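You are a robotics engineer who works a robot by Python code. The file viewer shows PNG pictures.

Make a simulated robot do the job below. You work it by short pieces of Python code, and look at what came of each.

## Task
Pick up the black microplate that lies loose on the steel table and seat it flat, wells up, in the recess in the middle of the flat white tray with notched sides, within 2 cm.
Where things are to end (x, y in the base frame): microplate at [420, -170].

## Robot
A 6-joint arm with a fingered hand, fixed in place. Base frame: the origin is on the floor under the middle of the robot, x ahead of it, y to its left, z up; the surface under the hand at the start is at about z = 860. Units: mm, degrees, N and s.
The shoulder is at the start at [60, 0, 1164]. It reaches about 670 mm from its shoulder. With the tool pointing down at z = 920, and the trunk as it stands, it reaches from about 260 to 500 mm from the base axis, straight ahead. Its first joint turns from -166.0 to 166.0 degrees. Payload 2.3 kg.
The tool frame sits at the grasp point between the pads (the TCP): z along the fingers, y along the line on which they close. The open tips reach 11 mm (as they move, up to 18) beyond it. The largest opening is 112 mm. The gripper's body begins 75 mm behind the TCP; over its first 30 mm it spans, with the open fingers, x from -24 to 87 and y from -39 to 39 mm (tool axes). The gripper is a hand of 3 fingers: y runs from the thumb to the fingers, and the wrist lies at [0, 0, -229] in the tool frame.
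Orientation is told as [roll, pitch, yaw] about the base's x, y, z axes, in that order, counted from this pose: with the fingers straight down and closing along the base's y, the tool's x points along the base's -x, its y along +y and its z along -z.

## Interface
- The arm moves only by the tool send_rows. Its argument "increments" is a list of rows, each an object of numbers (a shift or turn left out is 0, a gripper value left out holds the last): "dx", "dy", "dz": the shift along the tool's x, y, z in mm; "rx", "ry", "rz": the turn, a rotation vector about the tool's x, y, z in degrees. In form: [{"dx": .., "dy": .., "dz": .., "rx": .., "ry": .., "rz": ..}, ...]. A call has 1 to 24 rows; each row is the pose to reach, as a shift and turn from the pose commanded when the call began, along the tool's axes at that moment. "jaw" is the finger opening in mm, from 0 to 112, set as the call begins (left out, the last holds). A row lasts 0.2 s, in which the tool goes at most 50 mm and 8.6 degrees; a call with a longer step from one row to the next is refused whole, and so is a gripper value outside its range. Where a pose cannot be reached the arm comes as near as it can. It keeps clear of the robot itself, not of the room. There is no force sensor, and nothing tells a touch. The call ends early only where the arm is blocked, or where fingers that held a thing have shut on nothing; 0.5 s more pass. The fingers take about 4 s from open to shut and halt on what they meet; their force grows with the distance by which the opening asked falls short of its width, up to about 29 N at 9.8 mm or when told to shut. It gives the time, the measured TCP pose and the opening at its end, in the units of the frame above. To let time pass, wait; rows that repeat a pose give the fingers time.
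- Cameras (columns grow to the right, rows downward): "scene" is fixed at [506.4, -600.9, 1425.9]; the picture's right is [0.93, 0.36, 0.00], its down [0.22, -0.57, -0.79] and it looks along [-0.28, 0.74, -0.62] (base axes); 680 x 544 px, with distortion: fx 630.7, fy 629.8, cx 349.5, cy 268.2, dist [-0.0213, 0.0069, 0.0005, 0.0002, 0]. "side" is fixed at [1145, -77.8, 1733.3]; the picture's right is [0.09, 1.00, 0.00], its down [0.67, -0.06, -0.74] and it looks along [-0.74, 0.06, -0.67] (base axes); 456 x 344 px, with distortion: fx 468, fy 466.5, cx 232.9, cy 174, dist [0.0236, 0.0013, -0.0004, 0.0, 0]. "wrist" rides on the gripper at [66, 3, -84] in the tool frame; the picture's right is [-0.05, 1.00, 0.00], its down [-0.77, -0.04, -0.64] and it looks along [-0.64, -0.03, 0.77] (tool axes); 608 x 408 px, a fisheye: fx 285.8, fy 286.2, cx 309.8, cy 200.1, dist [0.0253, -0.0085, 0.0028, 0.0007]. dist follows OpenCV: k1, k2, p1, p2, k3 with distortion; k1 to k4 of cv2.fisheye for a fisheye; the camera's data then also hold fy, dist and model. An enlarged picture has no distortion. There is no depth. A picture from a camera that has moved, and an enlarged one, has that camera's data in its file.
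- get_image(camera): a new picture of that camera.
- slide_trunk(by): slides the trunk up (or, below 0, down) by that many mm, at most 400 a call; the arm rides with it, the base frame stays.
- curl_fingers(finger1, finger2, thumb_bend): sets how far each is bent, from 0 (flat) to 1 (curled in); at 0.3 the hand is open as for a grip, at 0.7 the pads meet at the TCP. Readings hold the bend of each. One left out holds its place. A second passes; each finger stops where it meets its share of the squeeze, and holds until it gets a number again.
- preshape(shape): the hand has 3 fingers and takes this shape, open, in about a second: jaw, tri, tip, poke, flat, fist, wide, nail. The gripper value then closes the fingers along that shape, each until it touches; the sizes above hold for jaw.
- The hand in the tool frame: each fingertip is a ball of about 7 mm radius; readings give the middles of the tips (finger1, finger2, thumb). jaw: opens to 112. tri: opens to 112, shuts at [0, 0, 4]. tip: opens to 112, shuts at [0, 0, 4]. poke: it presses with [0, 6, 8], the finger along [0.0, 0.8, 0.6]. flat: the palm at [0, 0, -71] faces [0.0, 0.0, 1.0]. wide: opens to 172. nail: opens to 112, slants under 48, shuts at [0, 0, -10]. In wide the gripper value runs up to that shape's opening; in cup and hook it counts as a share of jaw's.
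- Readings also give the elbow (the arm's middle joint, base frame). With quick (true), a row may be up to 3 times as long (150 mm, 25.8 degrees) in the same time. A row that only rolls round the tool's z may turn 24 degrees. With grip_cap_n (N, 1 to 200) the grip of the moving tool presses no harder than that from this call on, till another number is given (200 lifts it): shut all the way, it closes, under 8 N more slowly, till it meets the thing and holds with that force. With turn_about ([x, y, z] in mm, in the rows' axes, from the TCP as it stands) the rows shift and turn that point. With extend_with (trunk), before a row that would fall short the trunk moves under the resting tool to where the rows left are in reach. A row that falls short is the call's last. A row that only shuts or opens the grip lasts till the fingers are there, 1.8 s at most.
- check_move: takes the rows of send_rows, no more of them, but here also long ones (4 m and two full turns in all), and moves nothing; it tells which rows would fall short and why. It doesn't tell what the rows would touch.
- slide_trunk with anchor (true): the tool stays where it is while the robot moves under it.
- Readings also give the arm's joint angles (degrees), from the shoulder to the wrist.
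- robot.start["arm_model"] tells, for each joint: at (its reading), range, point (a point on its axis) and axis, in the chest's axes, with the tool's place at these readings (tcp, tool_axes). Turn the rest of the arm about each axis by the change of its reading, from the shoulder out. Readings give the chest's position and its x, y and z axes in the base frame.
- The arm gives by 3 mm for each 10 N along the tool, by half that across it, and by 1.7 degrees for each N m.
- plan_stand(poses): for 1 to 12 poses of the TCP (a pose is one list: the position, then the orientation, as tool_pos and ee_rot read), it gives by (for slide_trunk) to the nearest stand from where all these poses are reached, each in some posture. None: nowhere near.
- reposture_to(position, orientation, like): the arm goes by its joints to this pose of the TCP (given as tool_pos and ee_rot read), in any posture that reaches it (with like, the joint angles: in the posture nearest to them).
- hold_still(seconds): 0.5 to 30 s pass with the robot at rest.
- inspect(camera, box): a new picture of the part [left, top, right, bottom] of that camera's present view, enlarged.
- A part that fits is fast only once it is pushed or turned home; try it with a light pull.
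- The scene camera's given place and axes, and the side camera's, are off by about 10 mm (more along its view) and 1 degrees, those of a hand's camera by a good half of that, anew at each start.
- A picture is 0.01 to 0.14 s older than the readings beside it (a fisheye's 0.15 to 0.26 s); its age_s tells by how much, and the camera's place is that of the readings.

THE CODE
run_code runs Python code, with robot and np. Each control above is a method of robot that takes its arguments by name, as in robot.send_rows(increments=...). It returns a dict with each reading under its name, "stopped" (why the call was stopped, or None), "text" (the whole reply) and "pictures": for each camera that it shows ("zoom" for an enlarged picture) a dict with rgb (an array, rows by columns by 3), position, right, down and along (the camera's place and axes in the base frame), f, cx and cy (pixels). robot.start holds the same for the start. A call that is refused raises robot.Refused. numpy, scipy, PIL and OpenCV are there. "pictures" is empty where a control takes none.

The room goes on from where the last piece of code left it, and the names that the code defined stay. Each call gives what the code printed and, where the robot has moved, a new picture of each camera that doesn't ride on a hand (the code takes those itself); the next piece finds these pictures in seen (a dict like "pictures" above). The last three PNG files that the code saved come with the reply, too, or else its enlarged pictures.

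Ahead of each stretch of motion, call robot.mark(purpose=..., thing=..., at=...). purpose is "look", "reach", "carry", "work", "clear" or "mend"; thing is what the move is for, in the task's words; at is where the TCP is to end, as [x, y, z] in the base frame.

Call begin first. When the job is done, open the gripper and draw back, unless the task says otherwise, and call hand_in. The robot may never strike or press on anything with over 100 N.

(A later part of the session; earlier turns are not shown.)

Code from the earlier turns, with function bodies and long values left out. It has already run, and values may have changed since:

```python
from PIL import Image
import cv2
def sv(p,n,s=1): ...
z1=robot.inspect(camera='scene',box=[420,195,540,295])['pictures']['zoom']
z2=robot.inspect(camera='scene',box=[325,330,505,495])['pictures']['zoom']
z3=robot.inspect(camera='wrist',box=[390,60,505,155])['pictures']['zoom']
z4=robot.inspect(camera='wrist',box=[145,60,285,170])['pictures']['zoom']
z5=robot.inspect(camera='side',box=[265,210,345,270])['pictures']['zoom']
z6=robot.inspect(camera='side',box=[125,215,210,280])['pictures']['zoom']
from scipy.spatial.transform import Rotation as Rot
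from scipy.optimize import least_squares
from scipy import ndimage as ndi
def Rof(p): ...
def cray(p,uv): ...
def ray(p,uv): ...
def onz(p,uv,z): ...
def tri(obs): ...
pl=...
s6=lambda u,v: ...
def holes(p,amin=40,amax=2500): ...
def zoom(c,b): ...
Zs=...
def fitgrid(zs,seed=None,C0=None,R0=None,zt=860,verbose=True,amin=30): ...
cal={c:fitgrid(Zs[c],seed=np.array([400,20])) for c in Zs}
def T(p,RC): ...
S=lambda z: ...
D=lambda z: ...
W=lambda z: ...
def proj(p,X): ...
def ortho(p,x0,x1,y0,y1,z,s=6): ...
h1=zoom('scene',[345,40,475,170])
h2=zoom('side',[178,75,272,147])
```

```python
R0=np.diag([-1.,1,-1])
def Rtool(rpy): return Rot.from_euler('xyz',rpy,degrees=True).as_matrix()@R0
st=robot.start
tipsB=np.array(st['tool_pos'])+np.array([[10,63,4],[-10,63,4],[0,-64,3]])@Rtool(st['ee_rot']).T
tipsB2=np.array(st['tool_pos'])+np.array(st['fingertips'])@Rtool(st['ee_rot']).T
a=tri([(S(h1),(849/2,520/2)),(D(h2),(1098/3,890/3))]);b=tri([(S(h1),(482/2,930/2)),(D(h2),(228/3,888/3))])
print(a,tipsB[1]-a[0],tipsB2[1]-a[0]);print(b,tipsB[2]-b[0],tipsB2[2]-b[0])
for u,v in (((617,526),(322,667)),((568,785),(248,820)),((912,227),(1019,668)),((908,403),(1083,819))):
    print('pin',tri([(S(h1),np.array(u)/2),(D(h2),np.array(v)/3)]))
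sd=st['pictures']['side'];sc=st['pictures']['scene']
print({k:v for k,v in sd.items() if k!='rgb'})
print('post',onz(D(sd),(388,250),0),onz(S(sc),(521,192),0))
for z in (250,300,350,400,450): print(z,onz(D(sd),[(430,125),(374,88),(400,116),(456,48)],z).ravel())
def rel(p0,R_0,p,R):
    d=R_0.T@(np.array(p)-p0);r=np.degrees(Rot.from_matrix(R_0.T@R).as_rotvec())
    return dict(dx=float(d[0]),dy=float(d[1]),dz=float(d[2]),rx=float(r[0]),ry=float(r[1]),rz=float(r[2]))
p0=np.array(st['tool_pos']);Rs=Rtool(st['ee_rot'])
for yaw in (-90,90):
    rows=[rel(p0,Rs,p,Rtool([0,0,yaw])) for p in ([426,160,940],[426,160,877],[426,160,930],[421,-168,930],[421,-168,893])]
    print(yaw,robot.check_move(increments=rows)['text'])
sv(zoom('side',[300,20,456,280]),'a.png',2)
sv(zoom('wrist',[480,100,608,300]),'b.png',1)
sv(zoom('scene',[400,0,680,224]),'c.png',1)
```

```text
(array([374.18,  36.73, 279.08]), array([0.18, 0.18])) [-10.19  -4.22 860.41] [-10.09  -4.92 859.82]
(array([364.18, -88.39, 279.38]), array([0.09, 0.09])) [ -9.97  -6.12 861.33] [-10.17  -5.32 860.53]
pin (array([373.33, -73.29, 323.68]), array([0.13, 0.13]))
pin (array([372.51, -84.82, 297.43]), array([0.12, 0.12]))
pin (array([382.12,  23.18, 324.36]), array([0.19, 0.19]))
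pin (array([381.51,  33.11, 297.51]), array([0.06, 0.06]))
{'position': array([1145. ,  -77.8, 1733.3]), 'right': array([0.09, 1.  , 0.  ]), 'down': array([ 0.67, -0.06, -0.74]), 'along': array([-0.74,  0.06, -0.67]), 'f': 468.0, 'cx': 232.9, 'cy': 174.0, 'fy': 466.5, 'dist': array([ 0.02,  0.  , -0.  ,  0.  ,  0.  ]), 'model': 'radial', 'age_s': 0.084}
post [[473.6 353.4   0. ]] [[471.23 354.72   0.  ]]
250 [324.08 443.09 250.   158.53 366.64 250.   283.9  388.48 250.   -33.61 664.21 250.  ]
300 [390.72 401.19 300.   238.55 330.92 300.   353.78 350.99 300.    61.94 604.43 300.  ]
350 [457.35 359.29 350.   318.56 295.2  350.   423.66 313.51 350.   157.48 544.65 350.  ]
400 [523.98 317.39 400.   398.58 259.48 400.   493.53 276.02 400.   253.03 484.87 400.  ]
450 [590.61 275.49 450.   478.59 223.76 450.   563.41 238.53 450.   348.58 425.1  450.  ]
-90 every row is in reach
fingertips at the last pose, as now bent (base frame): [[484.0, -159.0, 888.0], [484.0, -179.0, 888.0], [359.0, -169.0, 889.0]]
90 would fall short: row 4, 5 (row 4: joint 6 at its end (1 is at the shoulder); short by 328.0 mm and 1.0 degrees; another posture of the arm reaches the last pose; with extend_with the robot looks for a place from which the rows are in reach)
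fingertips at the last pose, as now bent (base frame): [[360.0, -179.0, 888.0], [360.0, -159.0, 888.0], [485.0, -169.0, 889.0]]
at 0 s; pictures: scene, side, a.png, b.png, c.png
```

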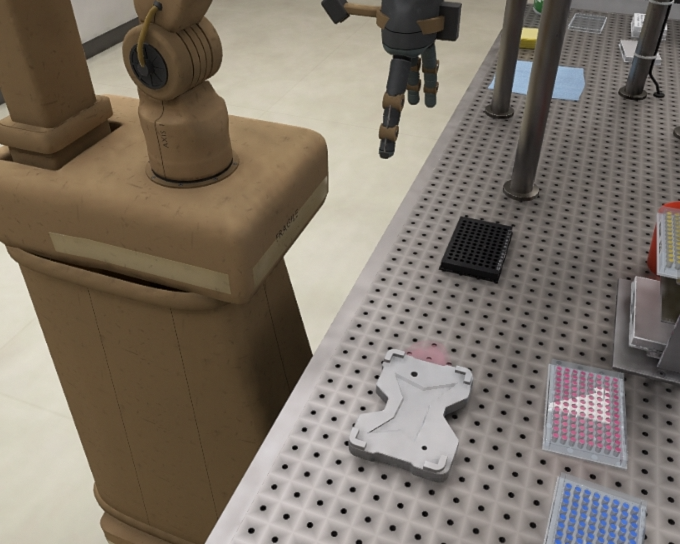

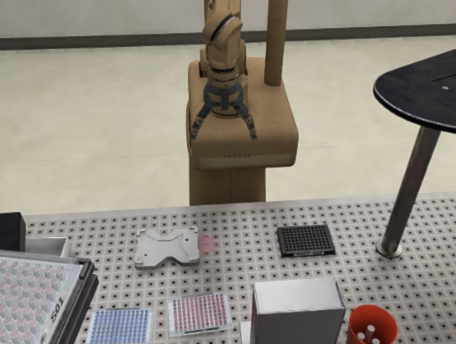

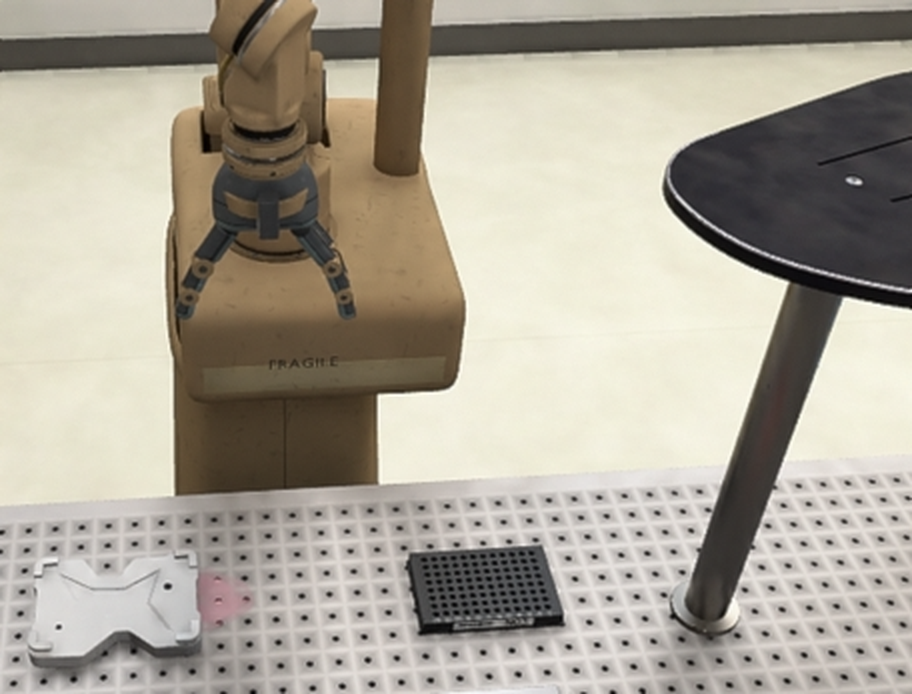

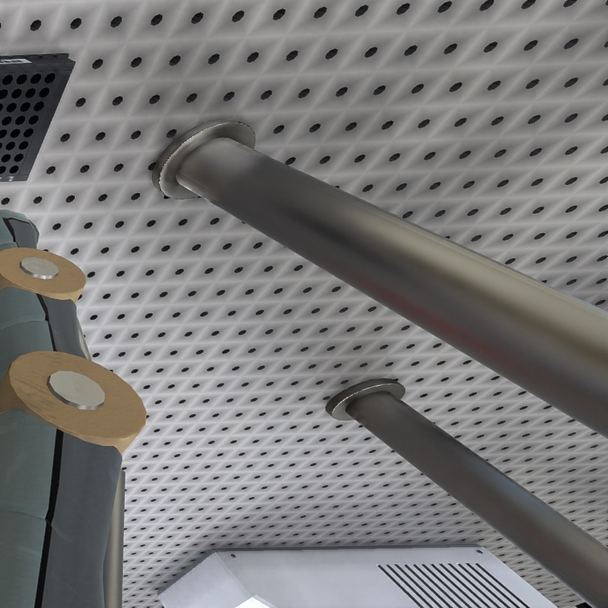

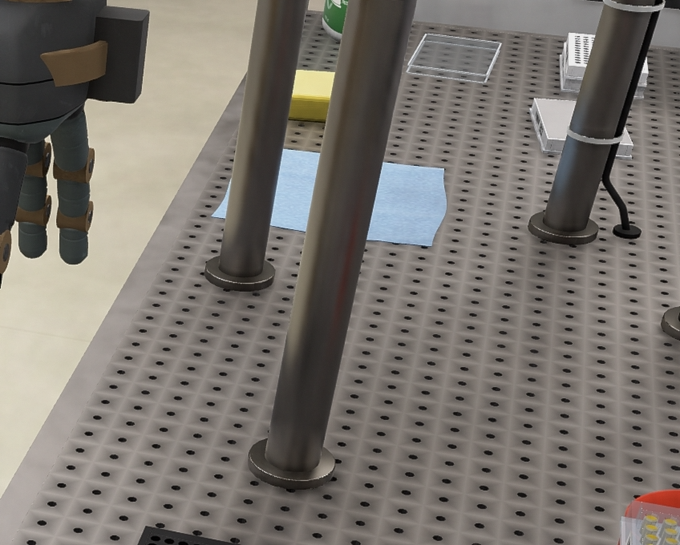

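```python
OFF=np.array([-10.1,-5.1,860.1])
cmd=[np.array(st['tool_pos'],float),Rtool(st['ee_rot'])]
def go(poses,**kw):
    rows=[rel(cmd[0],cmd[1],p,R) for p,R in poses]
    r=robot.send_rows(increments=rows,**kw)
    cmd[0],cmd[1]=np.array(poses[-1][0],float),poses[-1][1]
    print(r['text']);return r
ease=lambda t:t*t*(3-2*t)
def bez(P,t):
    P=[np.array(p,float) for p in P]
    while len(P)>1: P=[a*(1-t)+b*t for a,b in zip(P,P[1:])]
    return P[0]
hov=[425,158,912]
N=18
poses=[(bez([cmd[0],[385,60,1060],[425,158,990],hov],ease(i/N)),Rtool([0,0,-90*ease(min(1,i/17))])) for i in range(1,N+1)]
robot.mark(purpose='reach',thing='black microplate',at=[425,158,878])
r=go(poses,jaw=100)
def report(r):
    Rr=Rtool(r['ee_rot']);print('tips base',np.array(r['tool_pos'])+np.array(r['fingertips'])@Rr.T)
report(r)
g1=zoom('scene',[415,165,555,285]);g2=zoom('side',[262,190,350,262]);w1=robot.get_image(camera='wrist')['pictures']['wrist']
def overlay(p,pts,n,s=2,rad=7):
    im=cv2.resize(p['rgb'],None,fx=s,fy=s,interpolation=cv2.INTER_CUBIC)
    for X in pts:
        uv=(proj(p,X)[0]+.5)*s-.5;dist=(X-p['position'])@p['along']
        cv2.circle(im,tuple(np.round(uv).astype(int).tolist()),int(rad*p['f']/dist*s),(255,0,0),1)
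    Image.fromarray(im).save(n)
def tipsT(r): return np.array(r['tool_pos'])+np.array(r['fingertips'])@Rtool(r['ee_rot']).T-OFF
overlay(S(g1),tipsT(r),'a.png',2);overlay(D(g2),tipsT(r),'b.png',3);sv(w1,'c.png',2)
```

```text
time_s: 4.6
tool_pos: [426.7, 156.8, 912.2]
ee_rot: [-0.1, -0.1, -90.0]
gripper_width: 98.0
shape: jaw
bend: [0.34, 0.34, 0.35]
fingertips: [[10.2, 57.3, 4.1], [-10.1, 57.6, 4.0], [-0.4, -56.8, 3.1]]
joint angles: [-22.9, 60.8, 0.0, 67.8, -16.1, 60.3, 6.6]
elbow: [259.8, 83.2, 1249.0]
joints allow a turn about the tool's z of: [160.0, -180.0]
trunk travel left (down, up): [-519.0, 71.0]
chest position: [0.4, 1.6, 1164.4]
chest axes: [[1.0, 0.0, 0.0001], [0.0, 1.0, -0.0017], [-0.0001, 0.0017, 1.0]]
tips base [[483.99 166.99 907.98]
 [484.29 146.69 908.12]
 [369.89 156.39 909.2 ]]
at 5 s; pictures: scene, side, a.png, b.png, c.png
```

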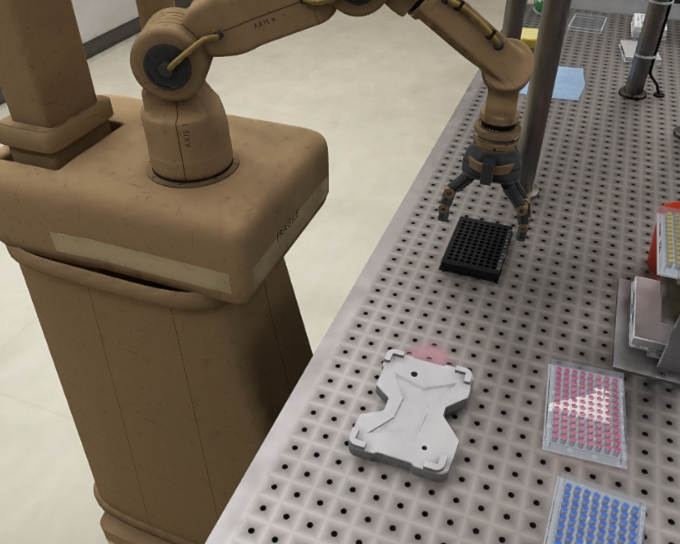

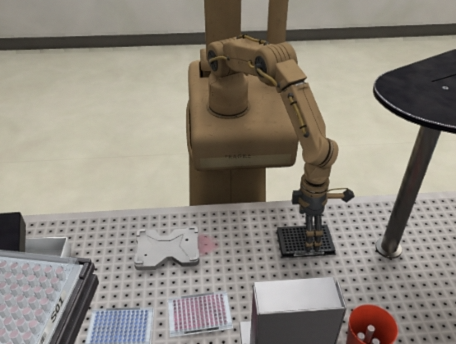

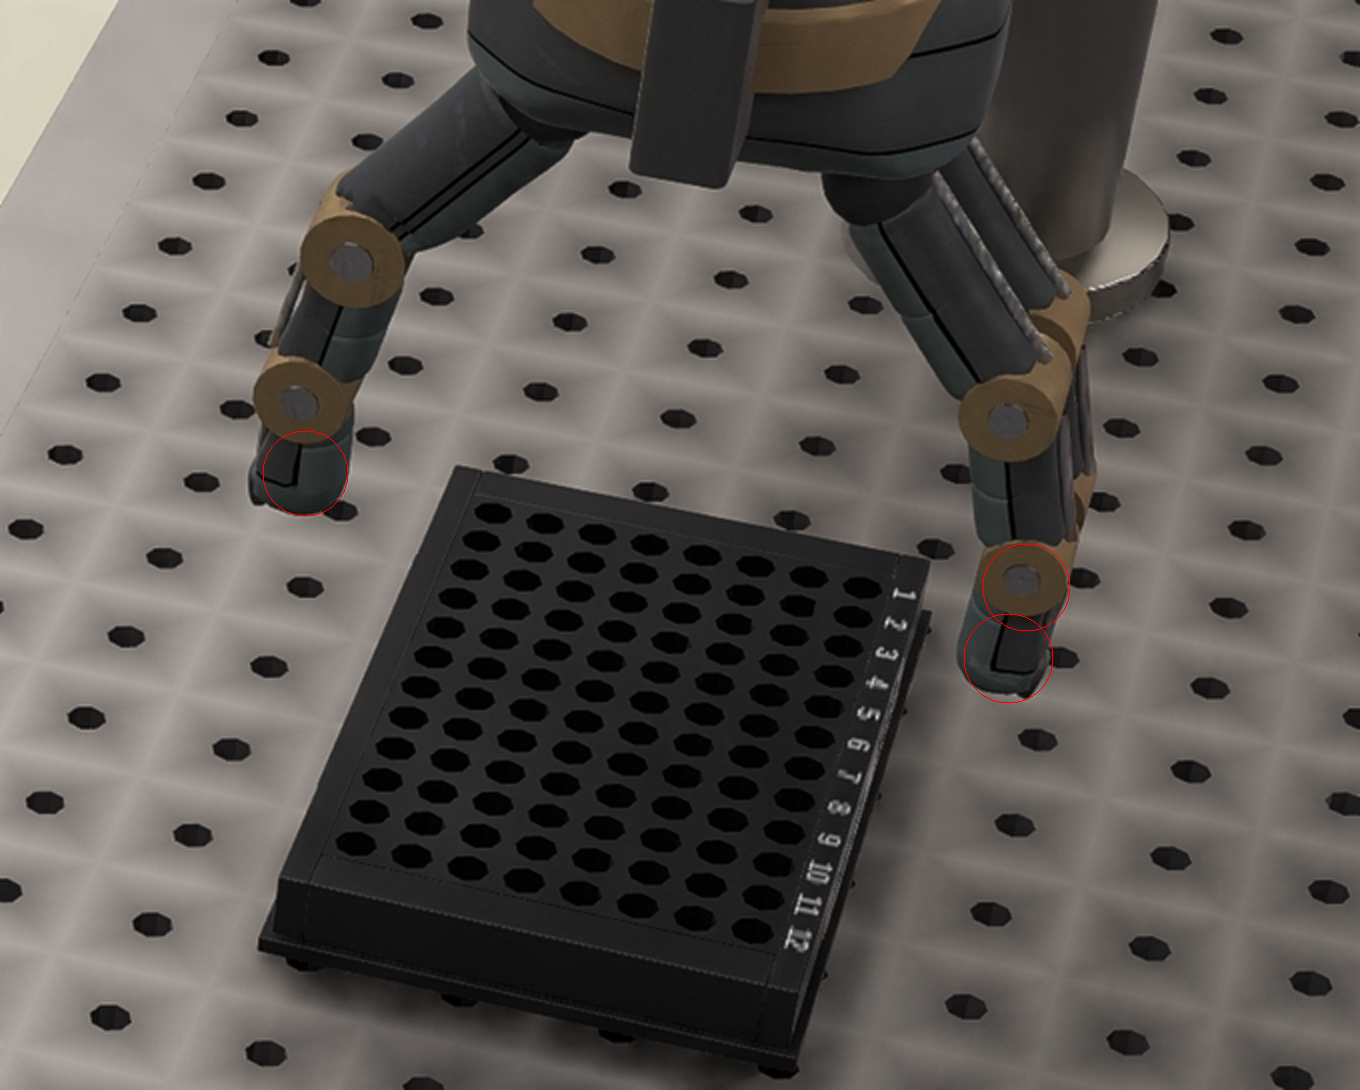

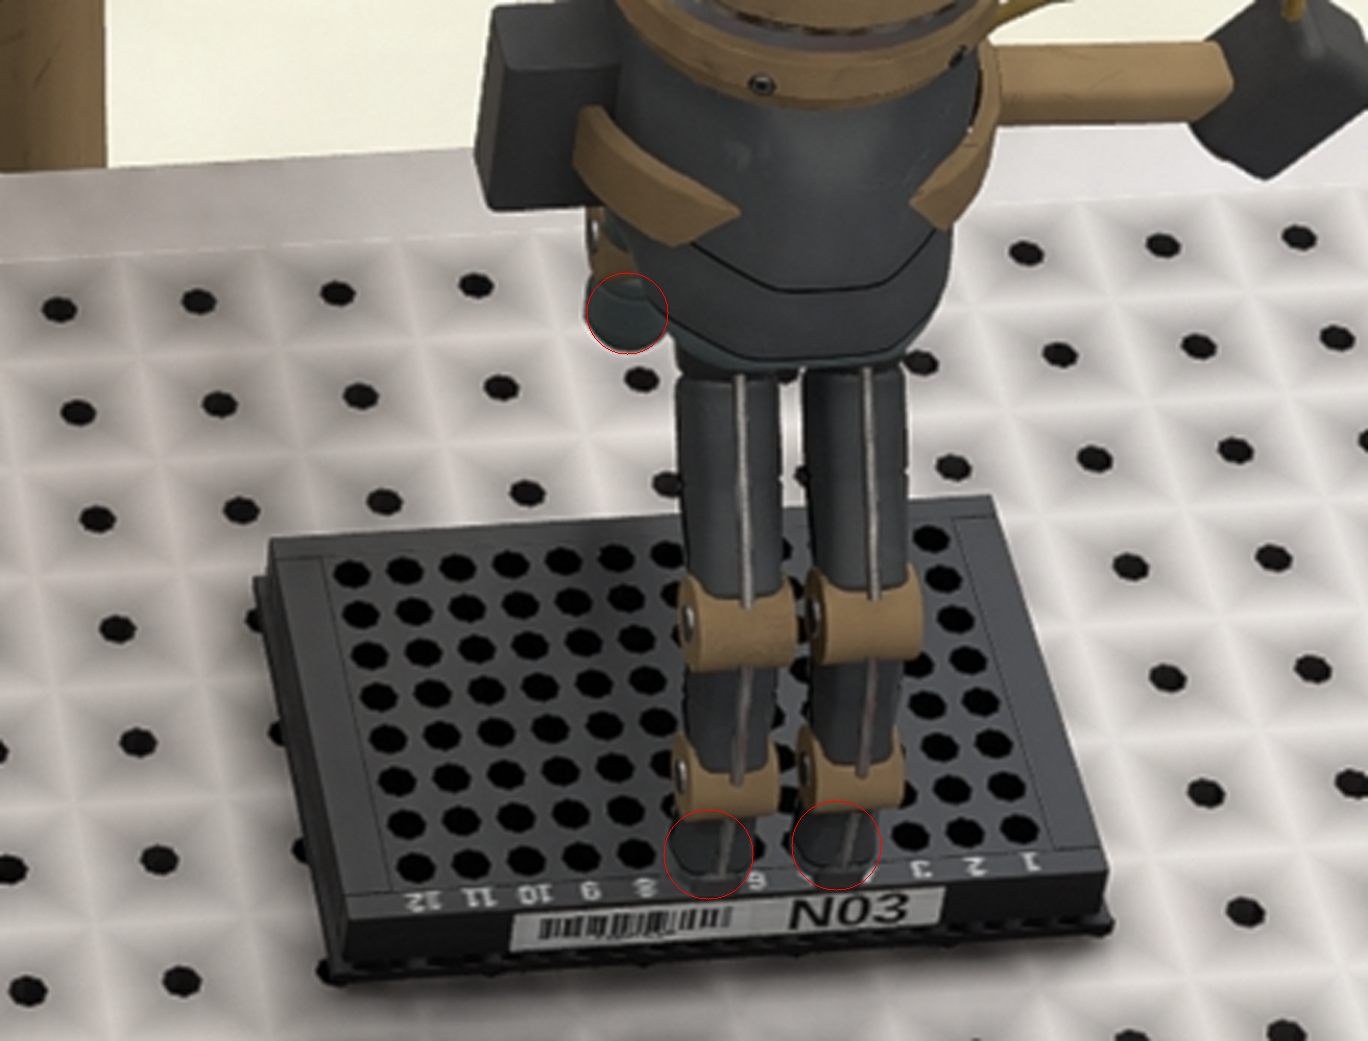

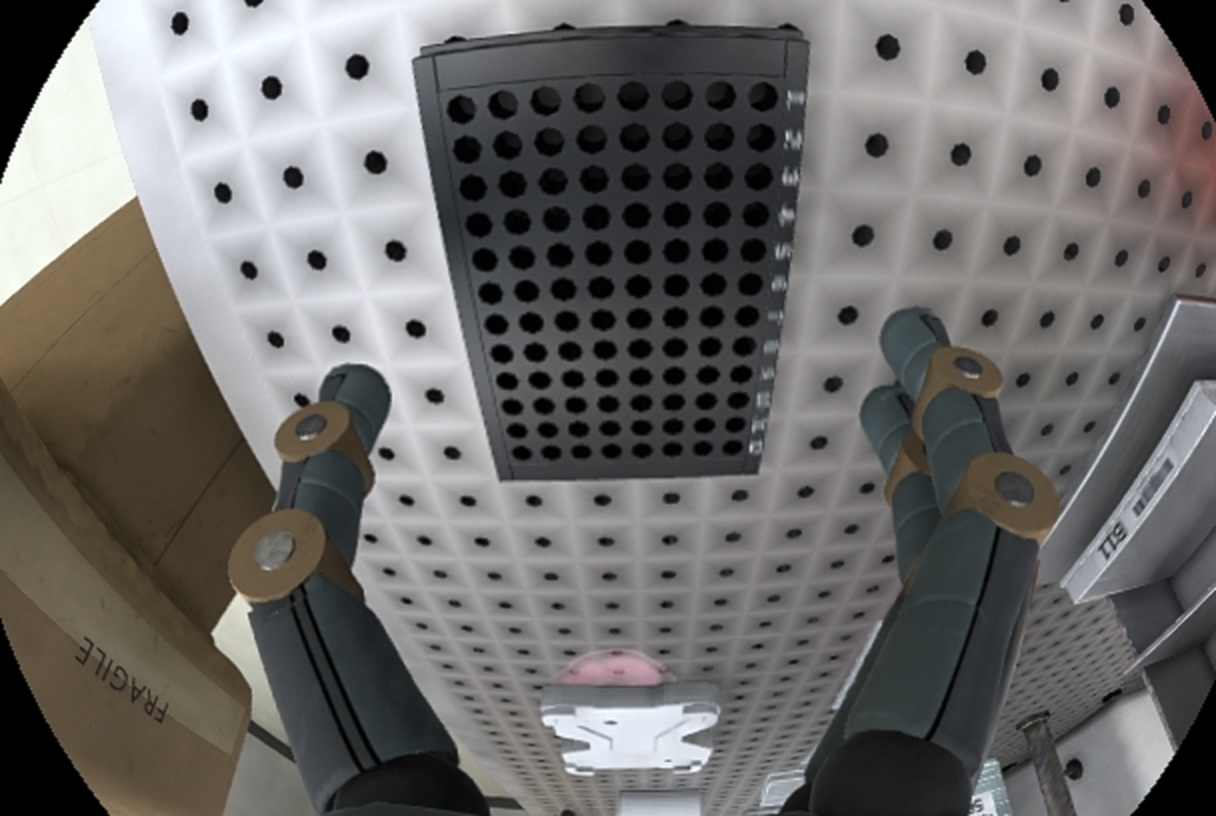

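```python
# hand-eye from the start pose
Rs=Rtool(st['ee_rot']);HE_R=Rs.T@cal['wrist'][0];HE_t=Rs.T@(cal['wrist'][1]+OFF-np.array(st['tool_pos']))
print(HE_t)
def wristcal(r,boxes,seed):
    Rr=Rtool(r['ee_rot']);zs=[zoom('wrist',b) for b in boxes]
    RC=fitgrid(zs,seed=np.array(seed),C0=np.array(r['tool_pos'])+Rr@HE_t-OFF,R0=Rr@HE_R)
    Rt=RC[0]@HE_R.T;pt=RC[1]+OFF-Rt@HE_t
    print('tool by wrist cam',pt,Rot.from_matrix(Rt@R0.T).as_euler('xyz',degrees=True),'read',r['tool_pos'],r['ee_rot'])
    return RC,zs
RC1,zs=wristcal(r,[[80,10,215,170],[410,10,560,150],[200,235,420,325]],[435,150])
sv(zs[2],'a.png')
```

```text
[ 67.96   0.87 -84.34]
n 125 154 rms mrad 0.07911173845295255 C [437.79 231.44 135.9 ] given-C [ -8.79  -9.14 861.  ] drot [0.51 0.05 0.34]
tool by wrist cam [426.86 158.31 911.71] [ -0.13  -0.05 -89.8 ] read [426.7, 156.8, 912.2] [-0.1, -0.1, -90.0]
at 5 s; pictures: a.png
```

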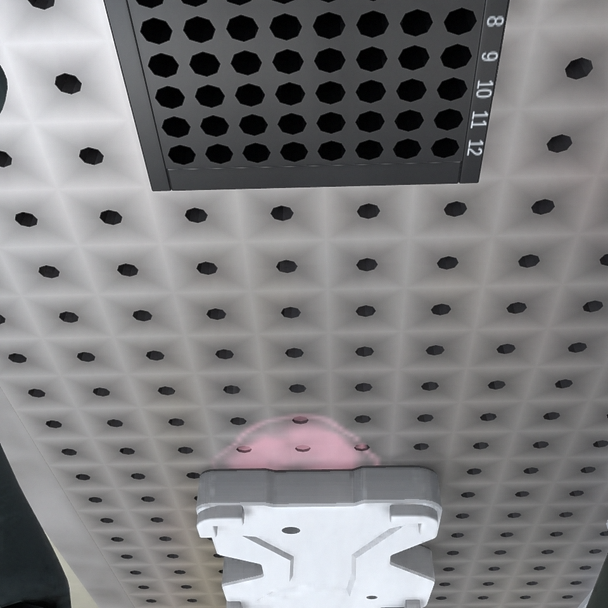

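```python
def line(d,n,dyaw=0,drv=None):
    p,R=cmd[0].copy(),cmd[1].copy()
    rv=np.radians([0,0,dyaw]) if drv is None else np.radians(drv)
    return [(p+np.array(d)*ease(i/n),Rot.from_rotvec(rv*ease(i/n)).as_matrix()@R) for i in range(1,n+1)]
robot.mark(purpose='reach',thing='black microplate',at=[425,158,872.5])
r=go(line([-1.4,0.4,-39.5],5));report(r)
if abs(r['tool_pos'][2]-872.6)<1.6 and not r['stopped']:
    r=go([(cmd[0],cmd[1])],jaw=0,grip_cap_n=15);report(r)
g1=zoom('scene',[420,190,545,295]);g2=zoom('side',[265,205,345,268]);w2=robot.get_image(camera='wrist')['pictures']['wrist']
overlay(S(g1),tipsT(r),'a.png',2);overlay(D(g2),tipsT(r),'b.png',3);sv(w2,'c.png',2)
```

```text
time_s: 5.9
tool_pos: [424.7, 157.9, 873.2]
ee_rot: [-0.1, -0.1, -90.0]
gripper_width: 98.0
shape: jaw
bend: [0.34, 0.34, 0.35]
fingertips: [[10.2, 57.3, 4.1], [-10.1, 57.6, 4.0], [-0.4, -56.8, 3.1]]
joint angles: [-23.1, 67.4, 0.0, 65.6, -14.5, 54.9, 8.4]
elbow: [264.9, 87.3, 1225.5]
joints allow a turn about the tool's z of: [160.0, -180.0]
trunk travel left (down, up): [-519.0, 71.0]
chest position: [0.5, 1.7, 1164.4]
chest axes: [[1.0, 0.0, 0.0001], [0.0, 1.0, -0.0017], [-0.0001, 0.0017, 1.0]]
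tips base [[481.99 168.09 868.98]
 [482.29 147.79 869.12]
 [367.89 157.49 870.2 ]]
time_s: 7.6
tool_pos: [424.6, 158.0, 873.3]
ee_rot: [-0.1, -0.1, -90.0]
gripper_width: 74.5
shape: jaw
bend: [0.44, 0.44, 0.43]
fingertips: [[9.7, 42.7, 4.5], [-9.6, 43.3, 3.9], [-0.2, -46.7, 2.5]]
joint angles: [-23.1, 67.3, 0.0, 65.8, -14.5, 54.8, 8.5]
elbow: [264.9, 87.3, 1225.5]
joints allow a turn about the tool's z of: [160.0, -180.0]
trunk travel left (down, up): [-519.0, 71.0]
chest position: [0.4, 1.7, 1164.4]
chest axes: [[1.0, 0.0, 0.0001], [0.0, 1.0, -0.0017], [-0.0001, 0.0017, 1.0]]
tips base [[467.29 167.69 868.71]
 [467.89 148.39 869.34]
 [377.9  157.8  870.88]]
at 8 s; pictures: scene, side, a.png, b.png, c.png
```

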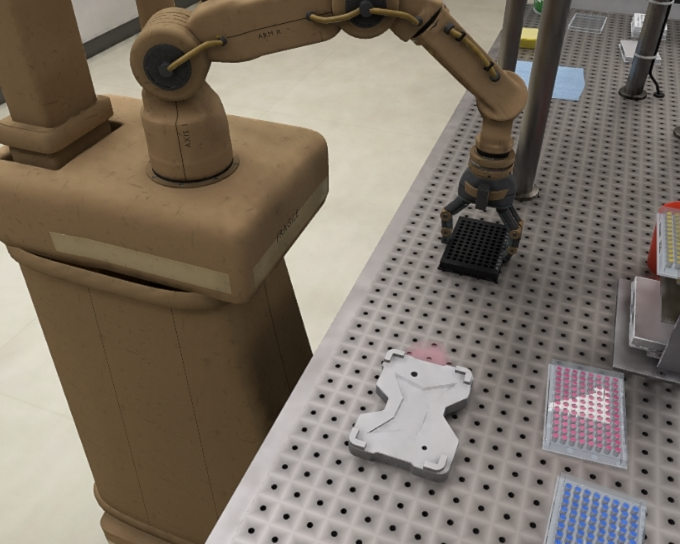

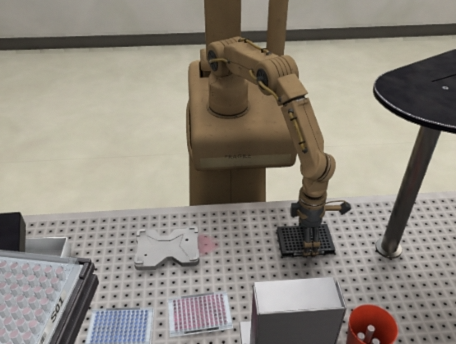

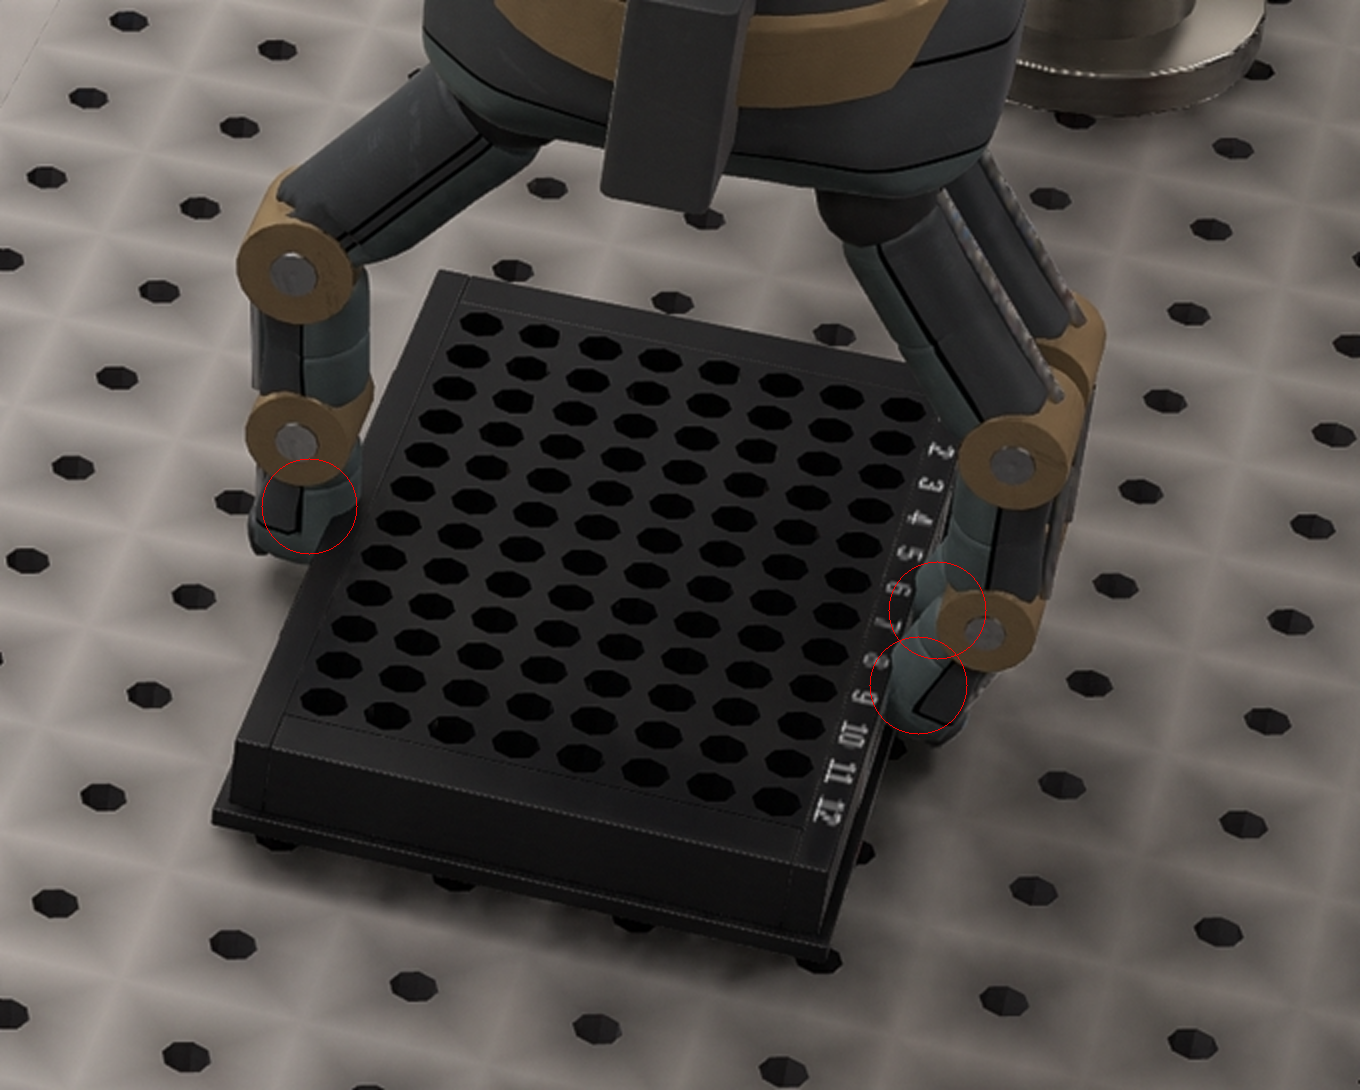

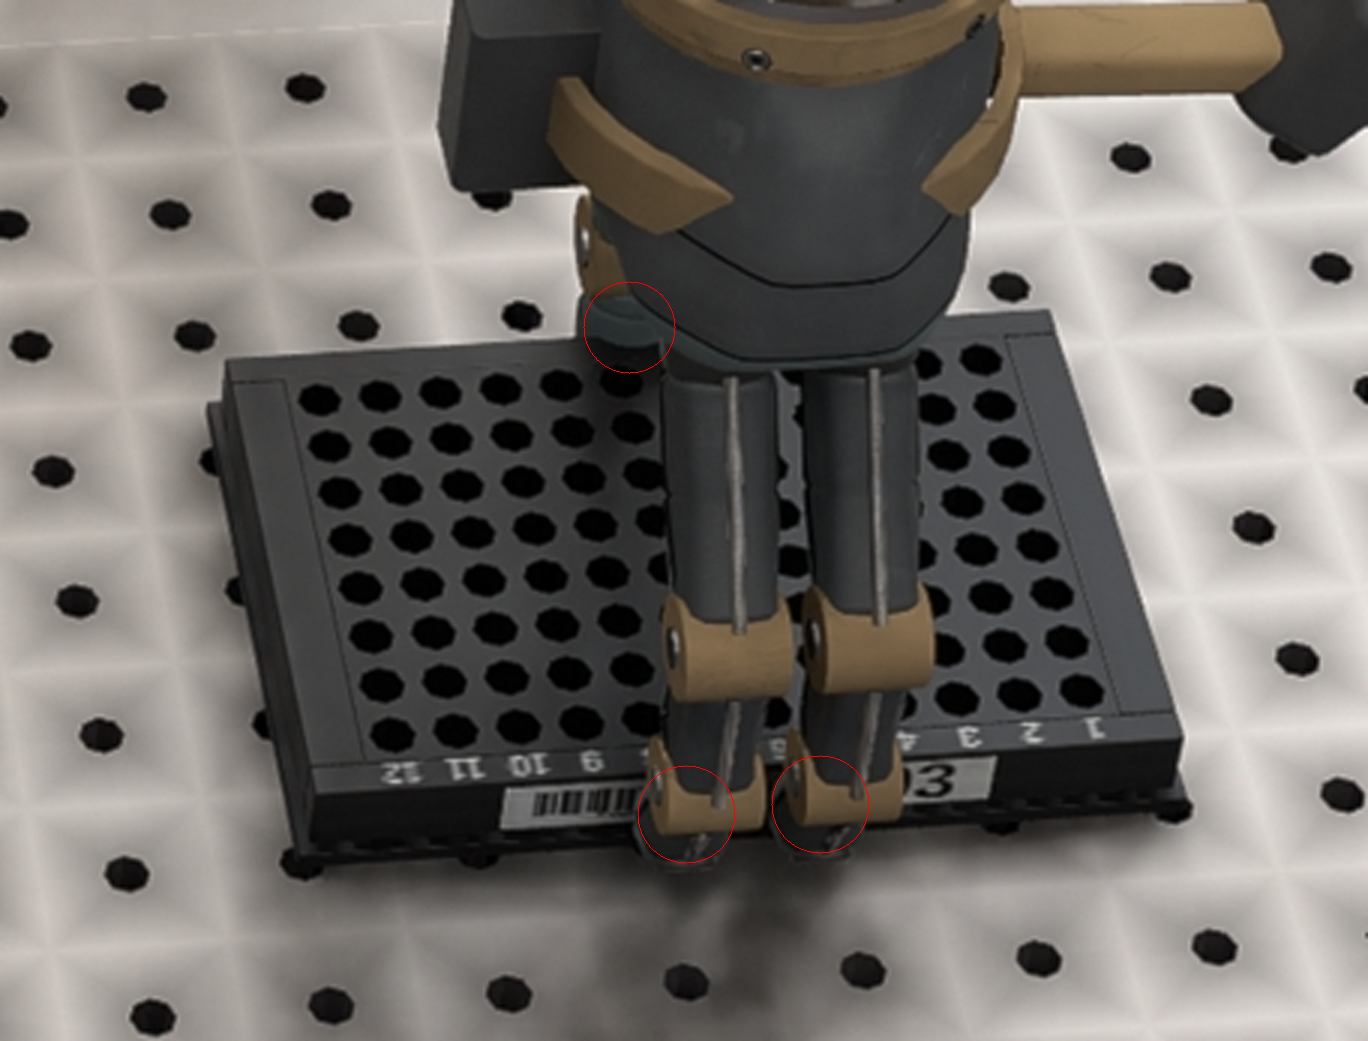

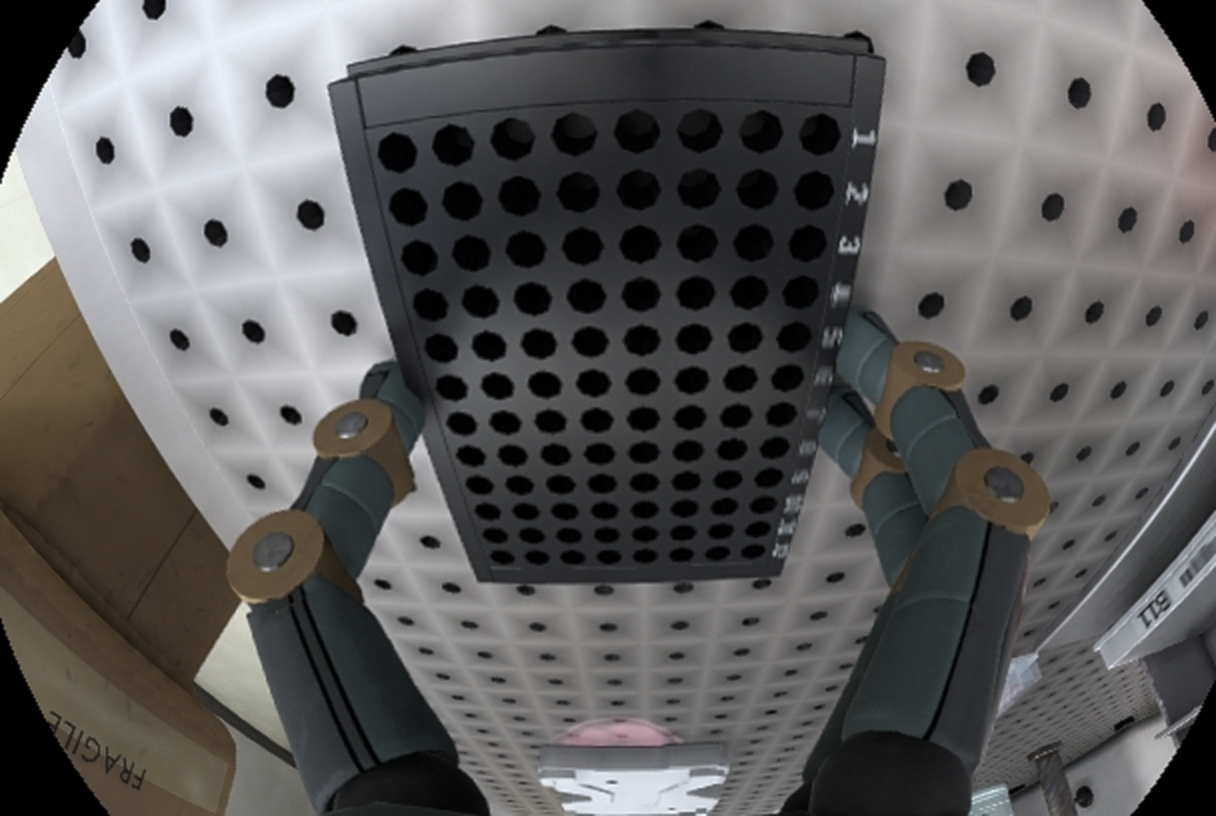

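```python
WELL=np.array([[(i-3.5)*9,(j-5.5)*9,0] for i in range(8) for j in range(12)])
def wellblobs(p,c,R):
    # rectify to the plate's top plane, find the wells, give pixels
    s=6;xs=np.arange(-42,42,1/s);ys=np.arange(-63,63,1/s);Y,X=np.meshgrid(ys,xs)
    uv=proj(p,np.c_[X.ravel(),Y.ravel(),0*X.ravel()]@R.T+c).astype(np.float32)
    g=cv2.remap(cv2.cvtColor(p['rgb'],cv2.COLOR_RGB2GRAY),uv[:,0].reshape(X.shape),uv[:,1].reshape(X.shape),cv2.INTER_LINEAR,borderValue=40).astype(float)
    g=ndi.gaussian_filter(g,1.2)
    hi=ndi.grey_closing(g,size=(47,47));lo=ndi.minimum_filter(g,size=55)
    m=(g<(hi+lo)/2)&(hi-lo>8)
    m=ndi.binary_opening(ndi.binary_fill_holes(m),iterations=4)
    lab,n=ndi.label(m);M=[];U=[]
    for i,sl in enumerate(ndi.find_objects(lab)):
        mm=lab[sl]==i+1;a=mm.sum()/s/s
        if not(22<a<42) or max(mm.shape)>7.6*s or min(mm.shape)<5.4*s: continue
        q=np.array([X[sl][mm].mean(),Y[sl][mm].mean(),0]);k=np.argmin(np.linalg.norm(WELL-q,axis=1))
        if np.linalg.norm(WELL[k]-q)<4.2: M.append(WELL[k]);U.append(proj(p,R@q+c)[0])
    return np.array(M),np.array(U)
def platepose(ps,c,R=np.eye(3)):
    c=np.array(c,float)
    for it in range(3):
        ob=[(p,)+wellblobs(p,c,R) for p in ps];ob=[o for o in ob if len(o[1])]
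        def res(x):
            Rr=Rot.from_rotvec(x[:3]).as_matrix()@R
            return np.concatenate([((proj(p,M@Rr.T+c+x[3:])-U)*np.linalg.norm(c-p['position'])/p['f']).ravel() for p,M,U in ob])
        s=least_squares(res,np.zeros(6),loss='soft_l1',f_scale=.1,x_scale=[.01]*3+[1]*3)
        R=Rot.from_rotvec(s.x[:3]).as_matrix()@R;c=c+s.x[3:]
    print('wells',[len(o[1]) for o in ob],'rms %.2f'%np.sqrt(np.mean(s.fun**2)),'top centre',c,'rpy',Rot.from_matrix(R).as_euler('xyz',degrees=True))
    return c,R
P0=platepose([S(z1),W(z3),D(z5)],[435,163,14.2])
P1=platepose([S(g1),D(g2)],[435,163,14.2])
RC2,zs=wristcal(r,[[40,20,190,190],[450,15,590,215],[200,290,420,365]],[435,150])
P1w=platepose([T(w2,RC2)],[435,163,14.2])
# tray recess, rectified at the brackets' top
ims=[ortho(p,375,485,-242,-88,20,8) for p in (W(z4),S(z2),D(z6))]
for im,n in zip(ims,'abc'):
    im=im.copy()
    cv2.rectangle(im,(int((-164.85-63.9+242)*8),int((430.15-42.75-375)*8)),(int((-164.85+63.9+242)*8),int((430.15+42.75-375)*8)),(255,0,0),1)
    Image.fromarray(im).save(n+'.png')
```

```text
wells [96, 96, 96] rms 0.02 top centre [434.98 163.01  14.31] rpy [-0.01  0.01  0.01]
wells [96, 60] rms 0.03 top centre [433.28 163.03  14.35] rpy [-0.01  0.02  0.  ]
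n 99 118 rms mrad 0.15069016624515547 C [436.22 230.58  97.36] given-C [ -7.42  -6.58 859.94] drot [0.51 0.03 0.37]
tool by wrist cam [425.32 157.48 873.15] [ -0.11  -0.03 -89.8 ] read [424.6, 158.0, 873.3] [-0.1, -0.1, -90.0]
wells [96] rms 0.06 top centre [433.13 163.03  14.26] rpy [ 0.11  0.05 -0.07]
at 8 s; pictures: a.png, b.png, c.png
```

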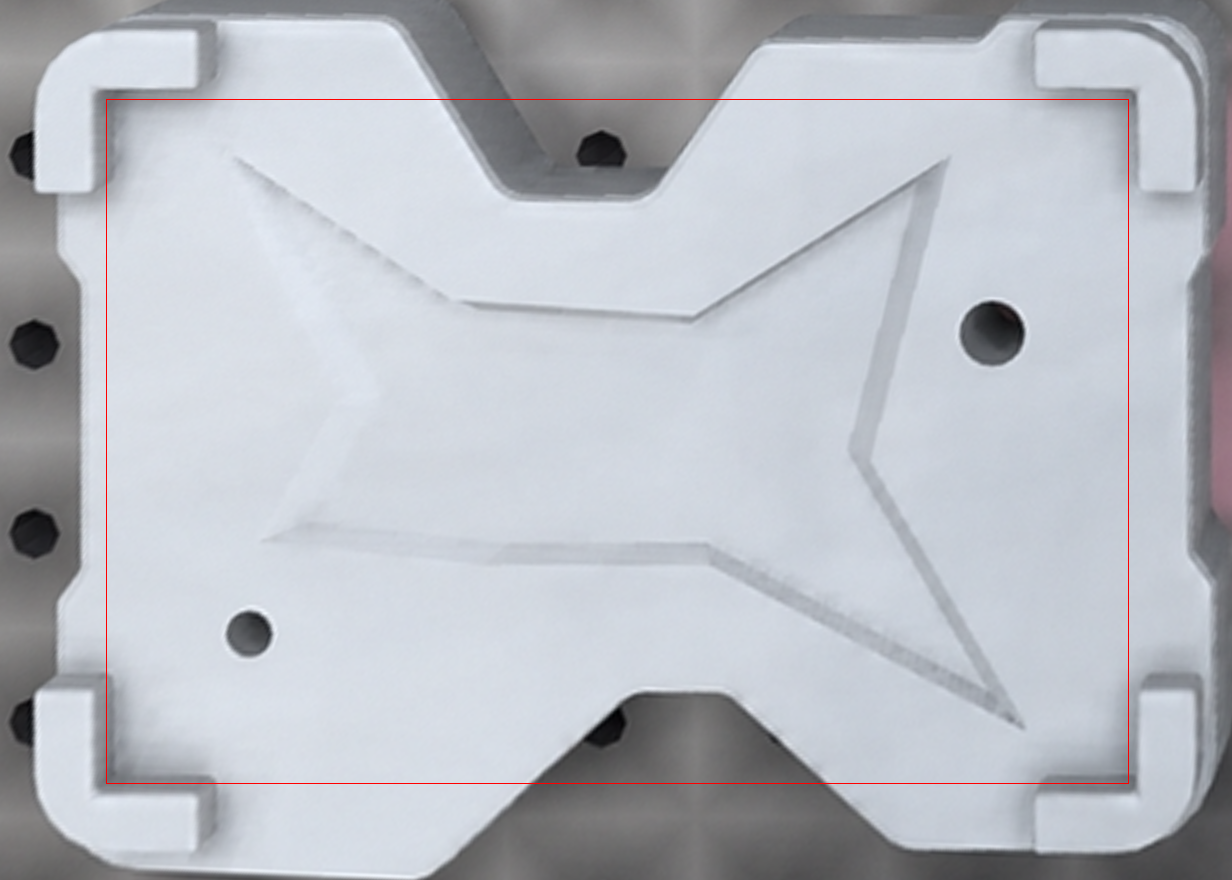

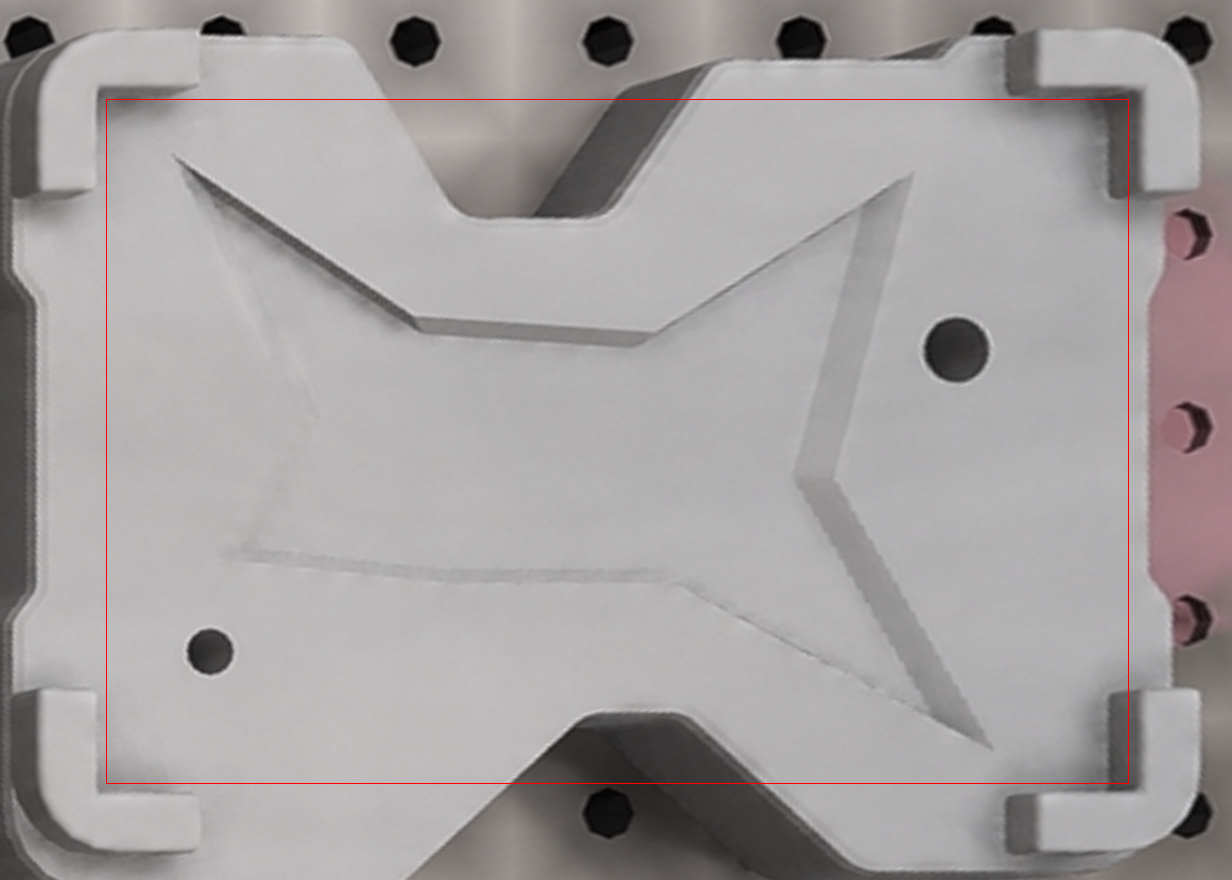

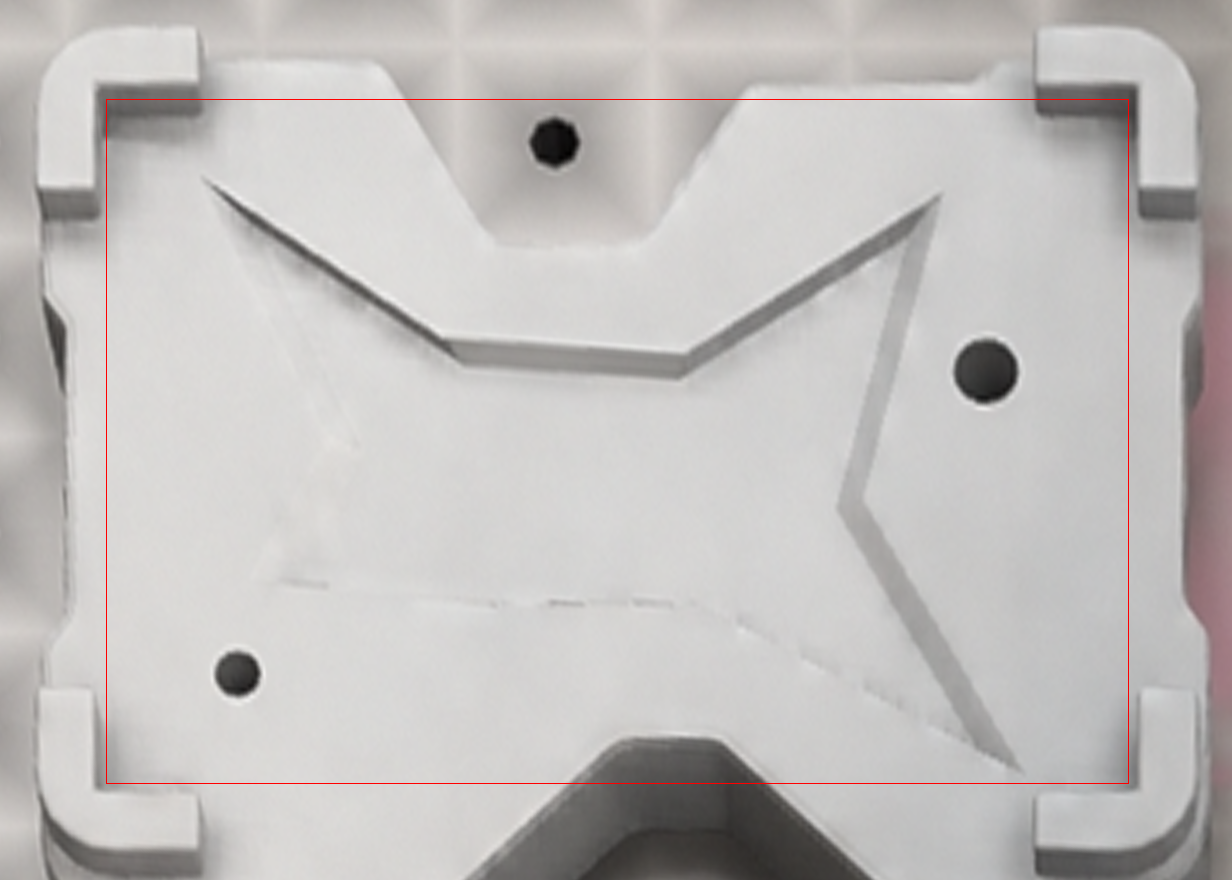

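```python
robot.mark(purpose='carry',thing='black microplate',at=[421.5,-170,889])
r=go(line([0,0,45],5));report(r)
g1=zoom('scene',[420,170,545,275]);g2=zoom('side',[268,195,348,258]);w3=robot.get_image(camera='wrist')['pictures']['wrist']
sv(g1,'a.png',1.5);sv(g2,'b.png',2);sv(w3,'c.png',1.5)
P2=platepose([S(g1),D(g2)],P1[0]+[0,0,45])
```

```text
time_s: 9.2
tool_pos: [423.6, 158.0, 918.6]
ee_rot: [-0.1, -0.1, -90.0]
gripper_width: 73.4
shape: jaw
bend: [0.44, 0.44, 0.43]
fingertips: [[9.7, 42.7, 4.5], [-9.6, 43.3, 3.9], [-0.6, -48.7, 2.7]]
joint angles: [-23.1, 59.7, 0.0, 68.5, -16.3, 60.7, 6.7]
elbow: [257.2, 83.9, 1253.2]
joints allow a turn about the tool's z of: [160.0, -180.0]
trunk travel left (down, up): [-519.0, 71.0]
chest position: [0.5, 1.7, 1164.4]
chest axes: [[1.0, 0.0, 0.0], [0.0, 1.0, -0.0017], [0.0, 0.0017, 1.0]]
tips base [[466.29 167.69 914.01]
 [466.89 148.39 914.64]
 [374.9  157.4  915.99]]
wells [96, 59] rms 0.03 top centre [433.18 163.59  58.95] rpy [-0.03 -0.09  0.03]
at 9 s; pictures: scene, side, a.png, b.png, c.png
```

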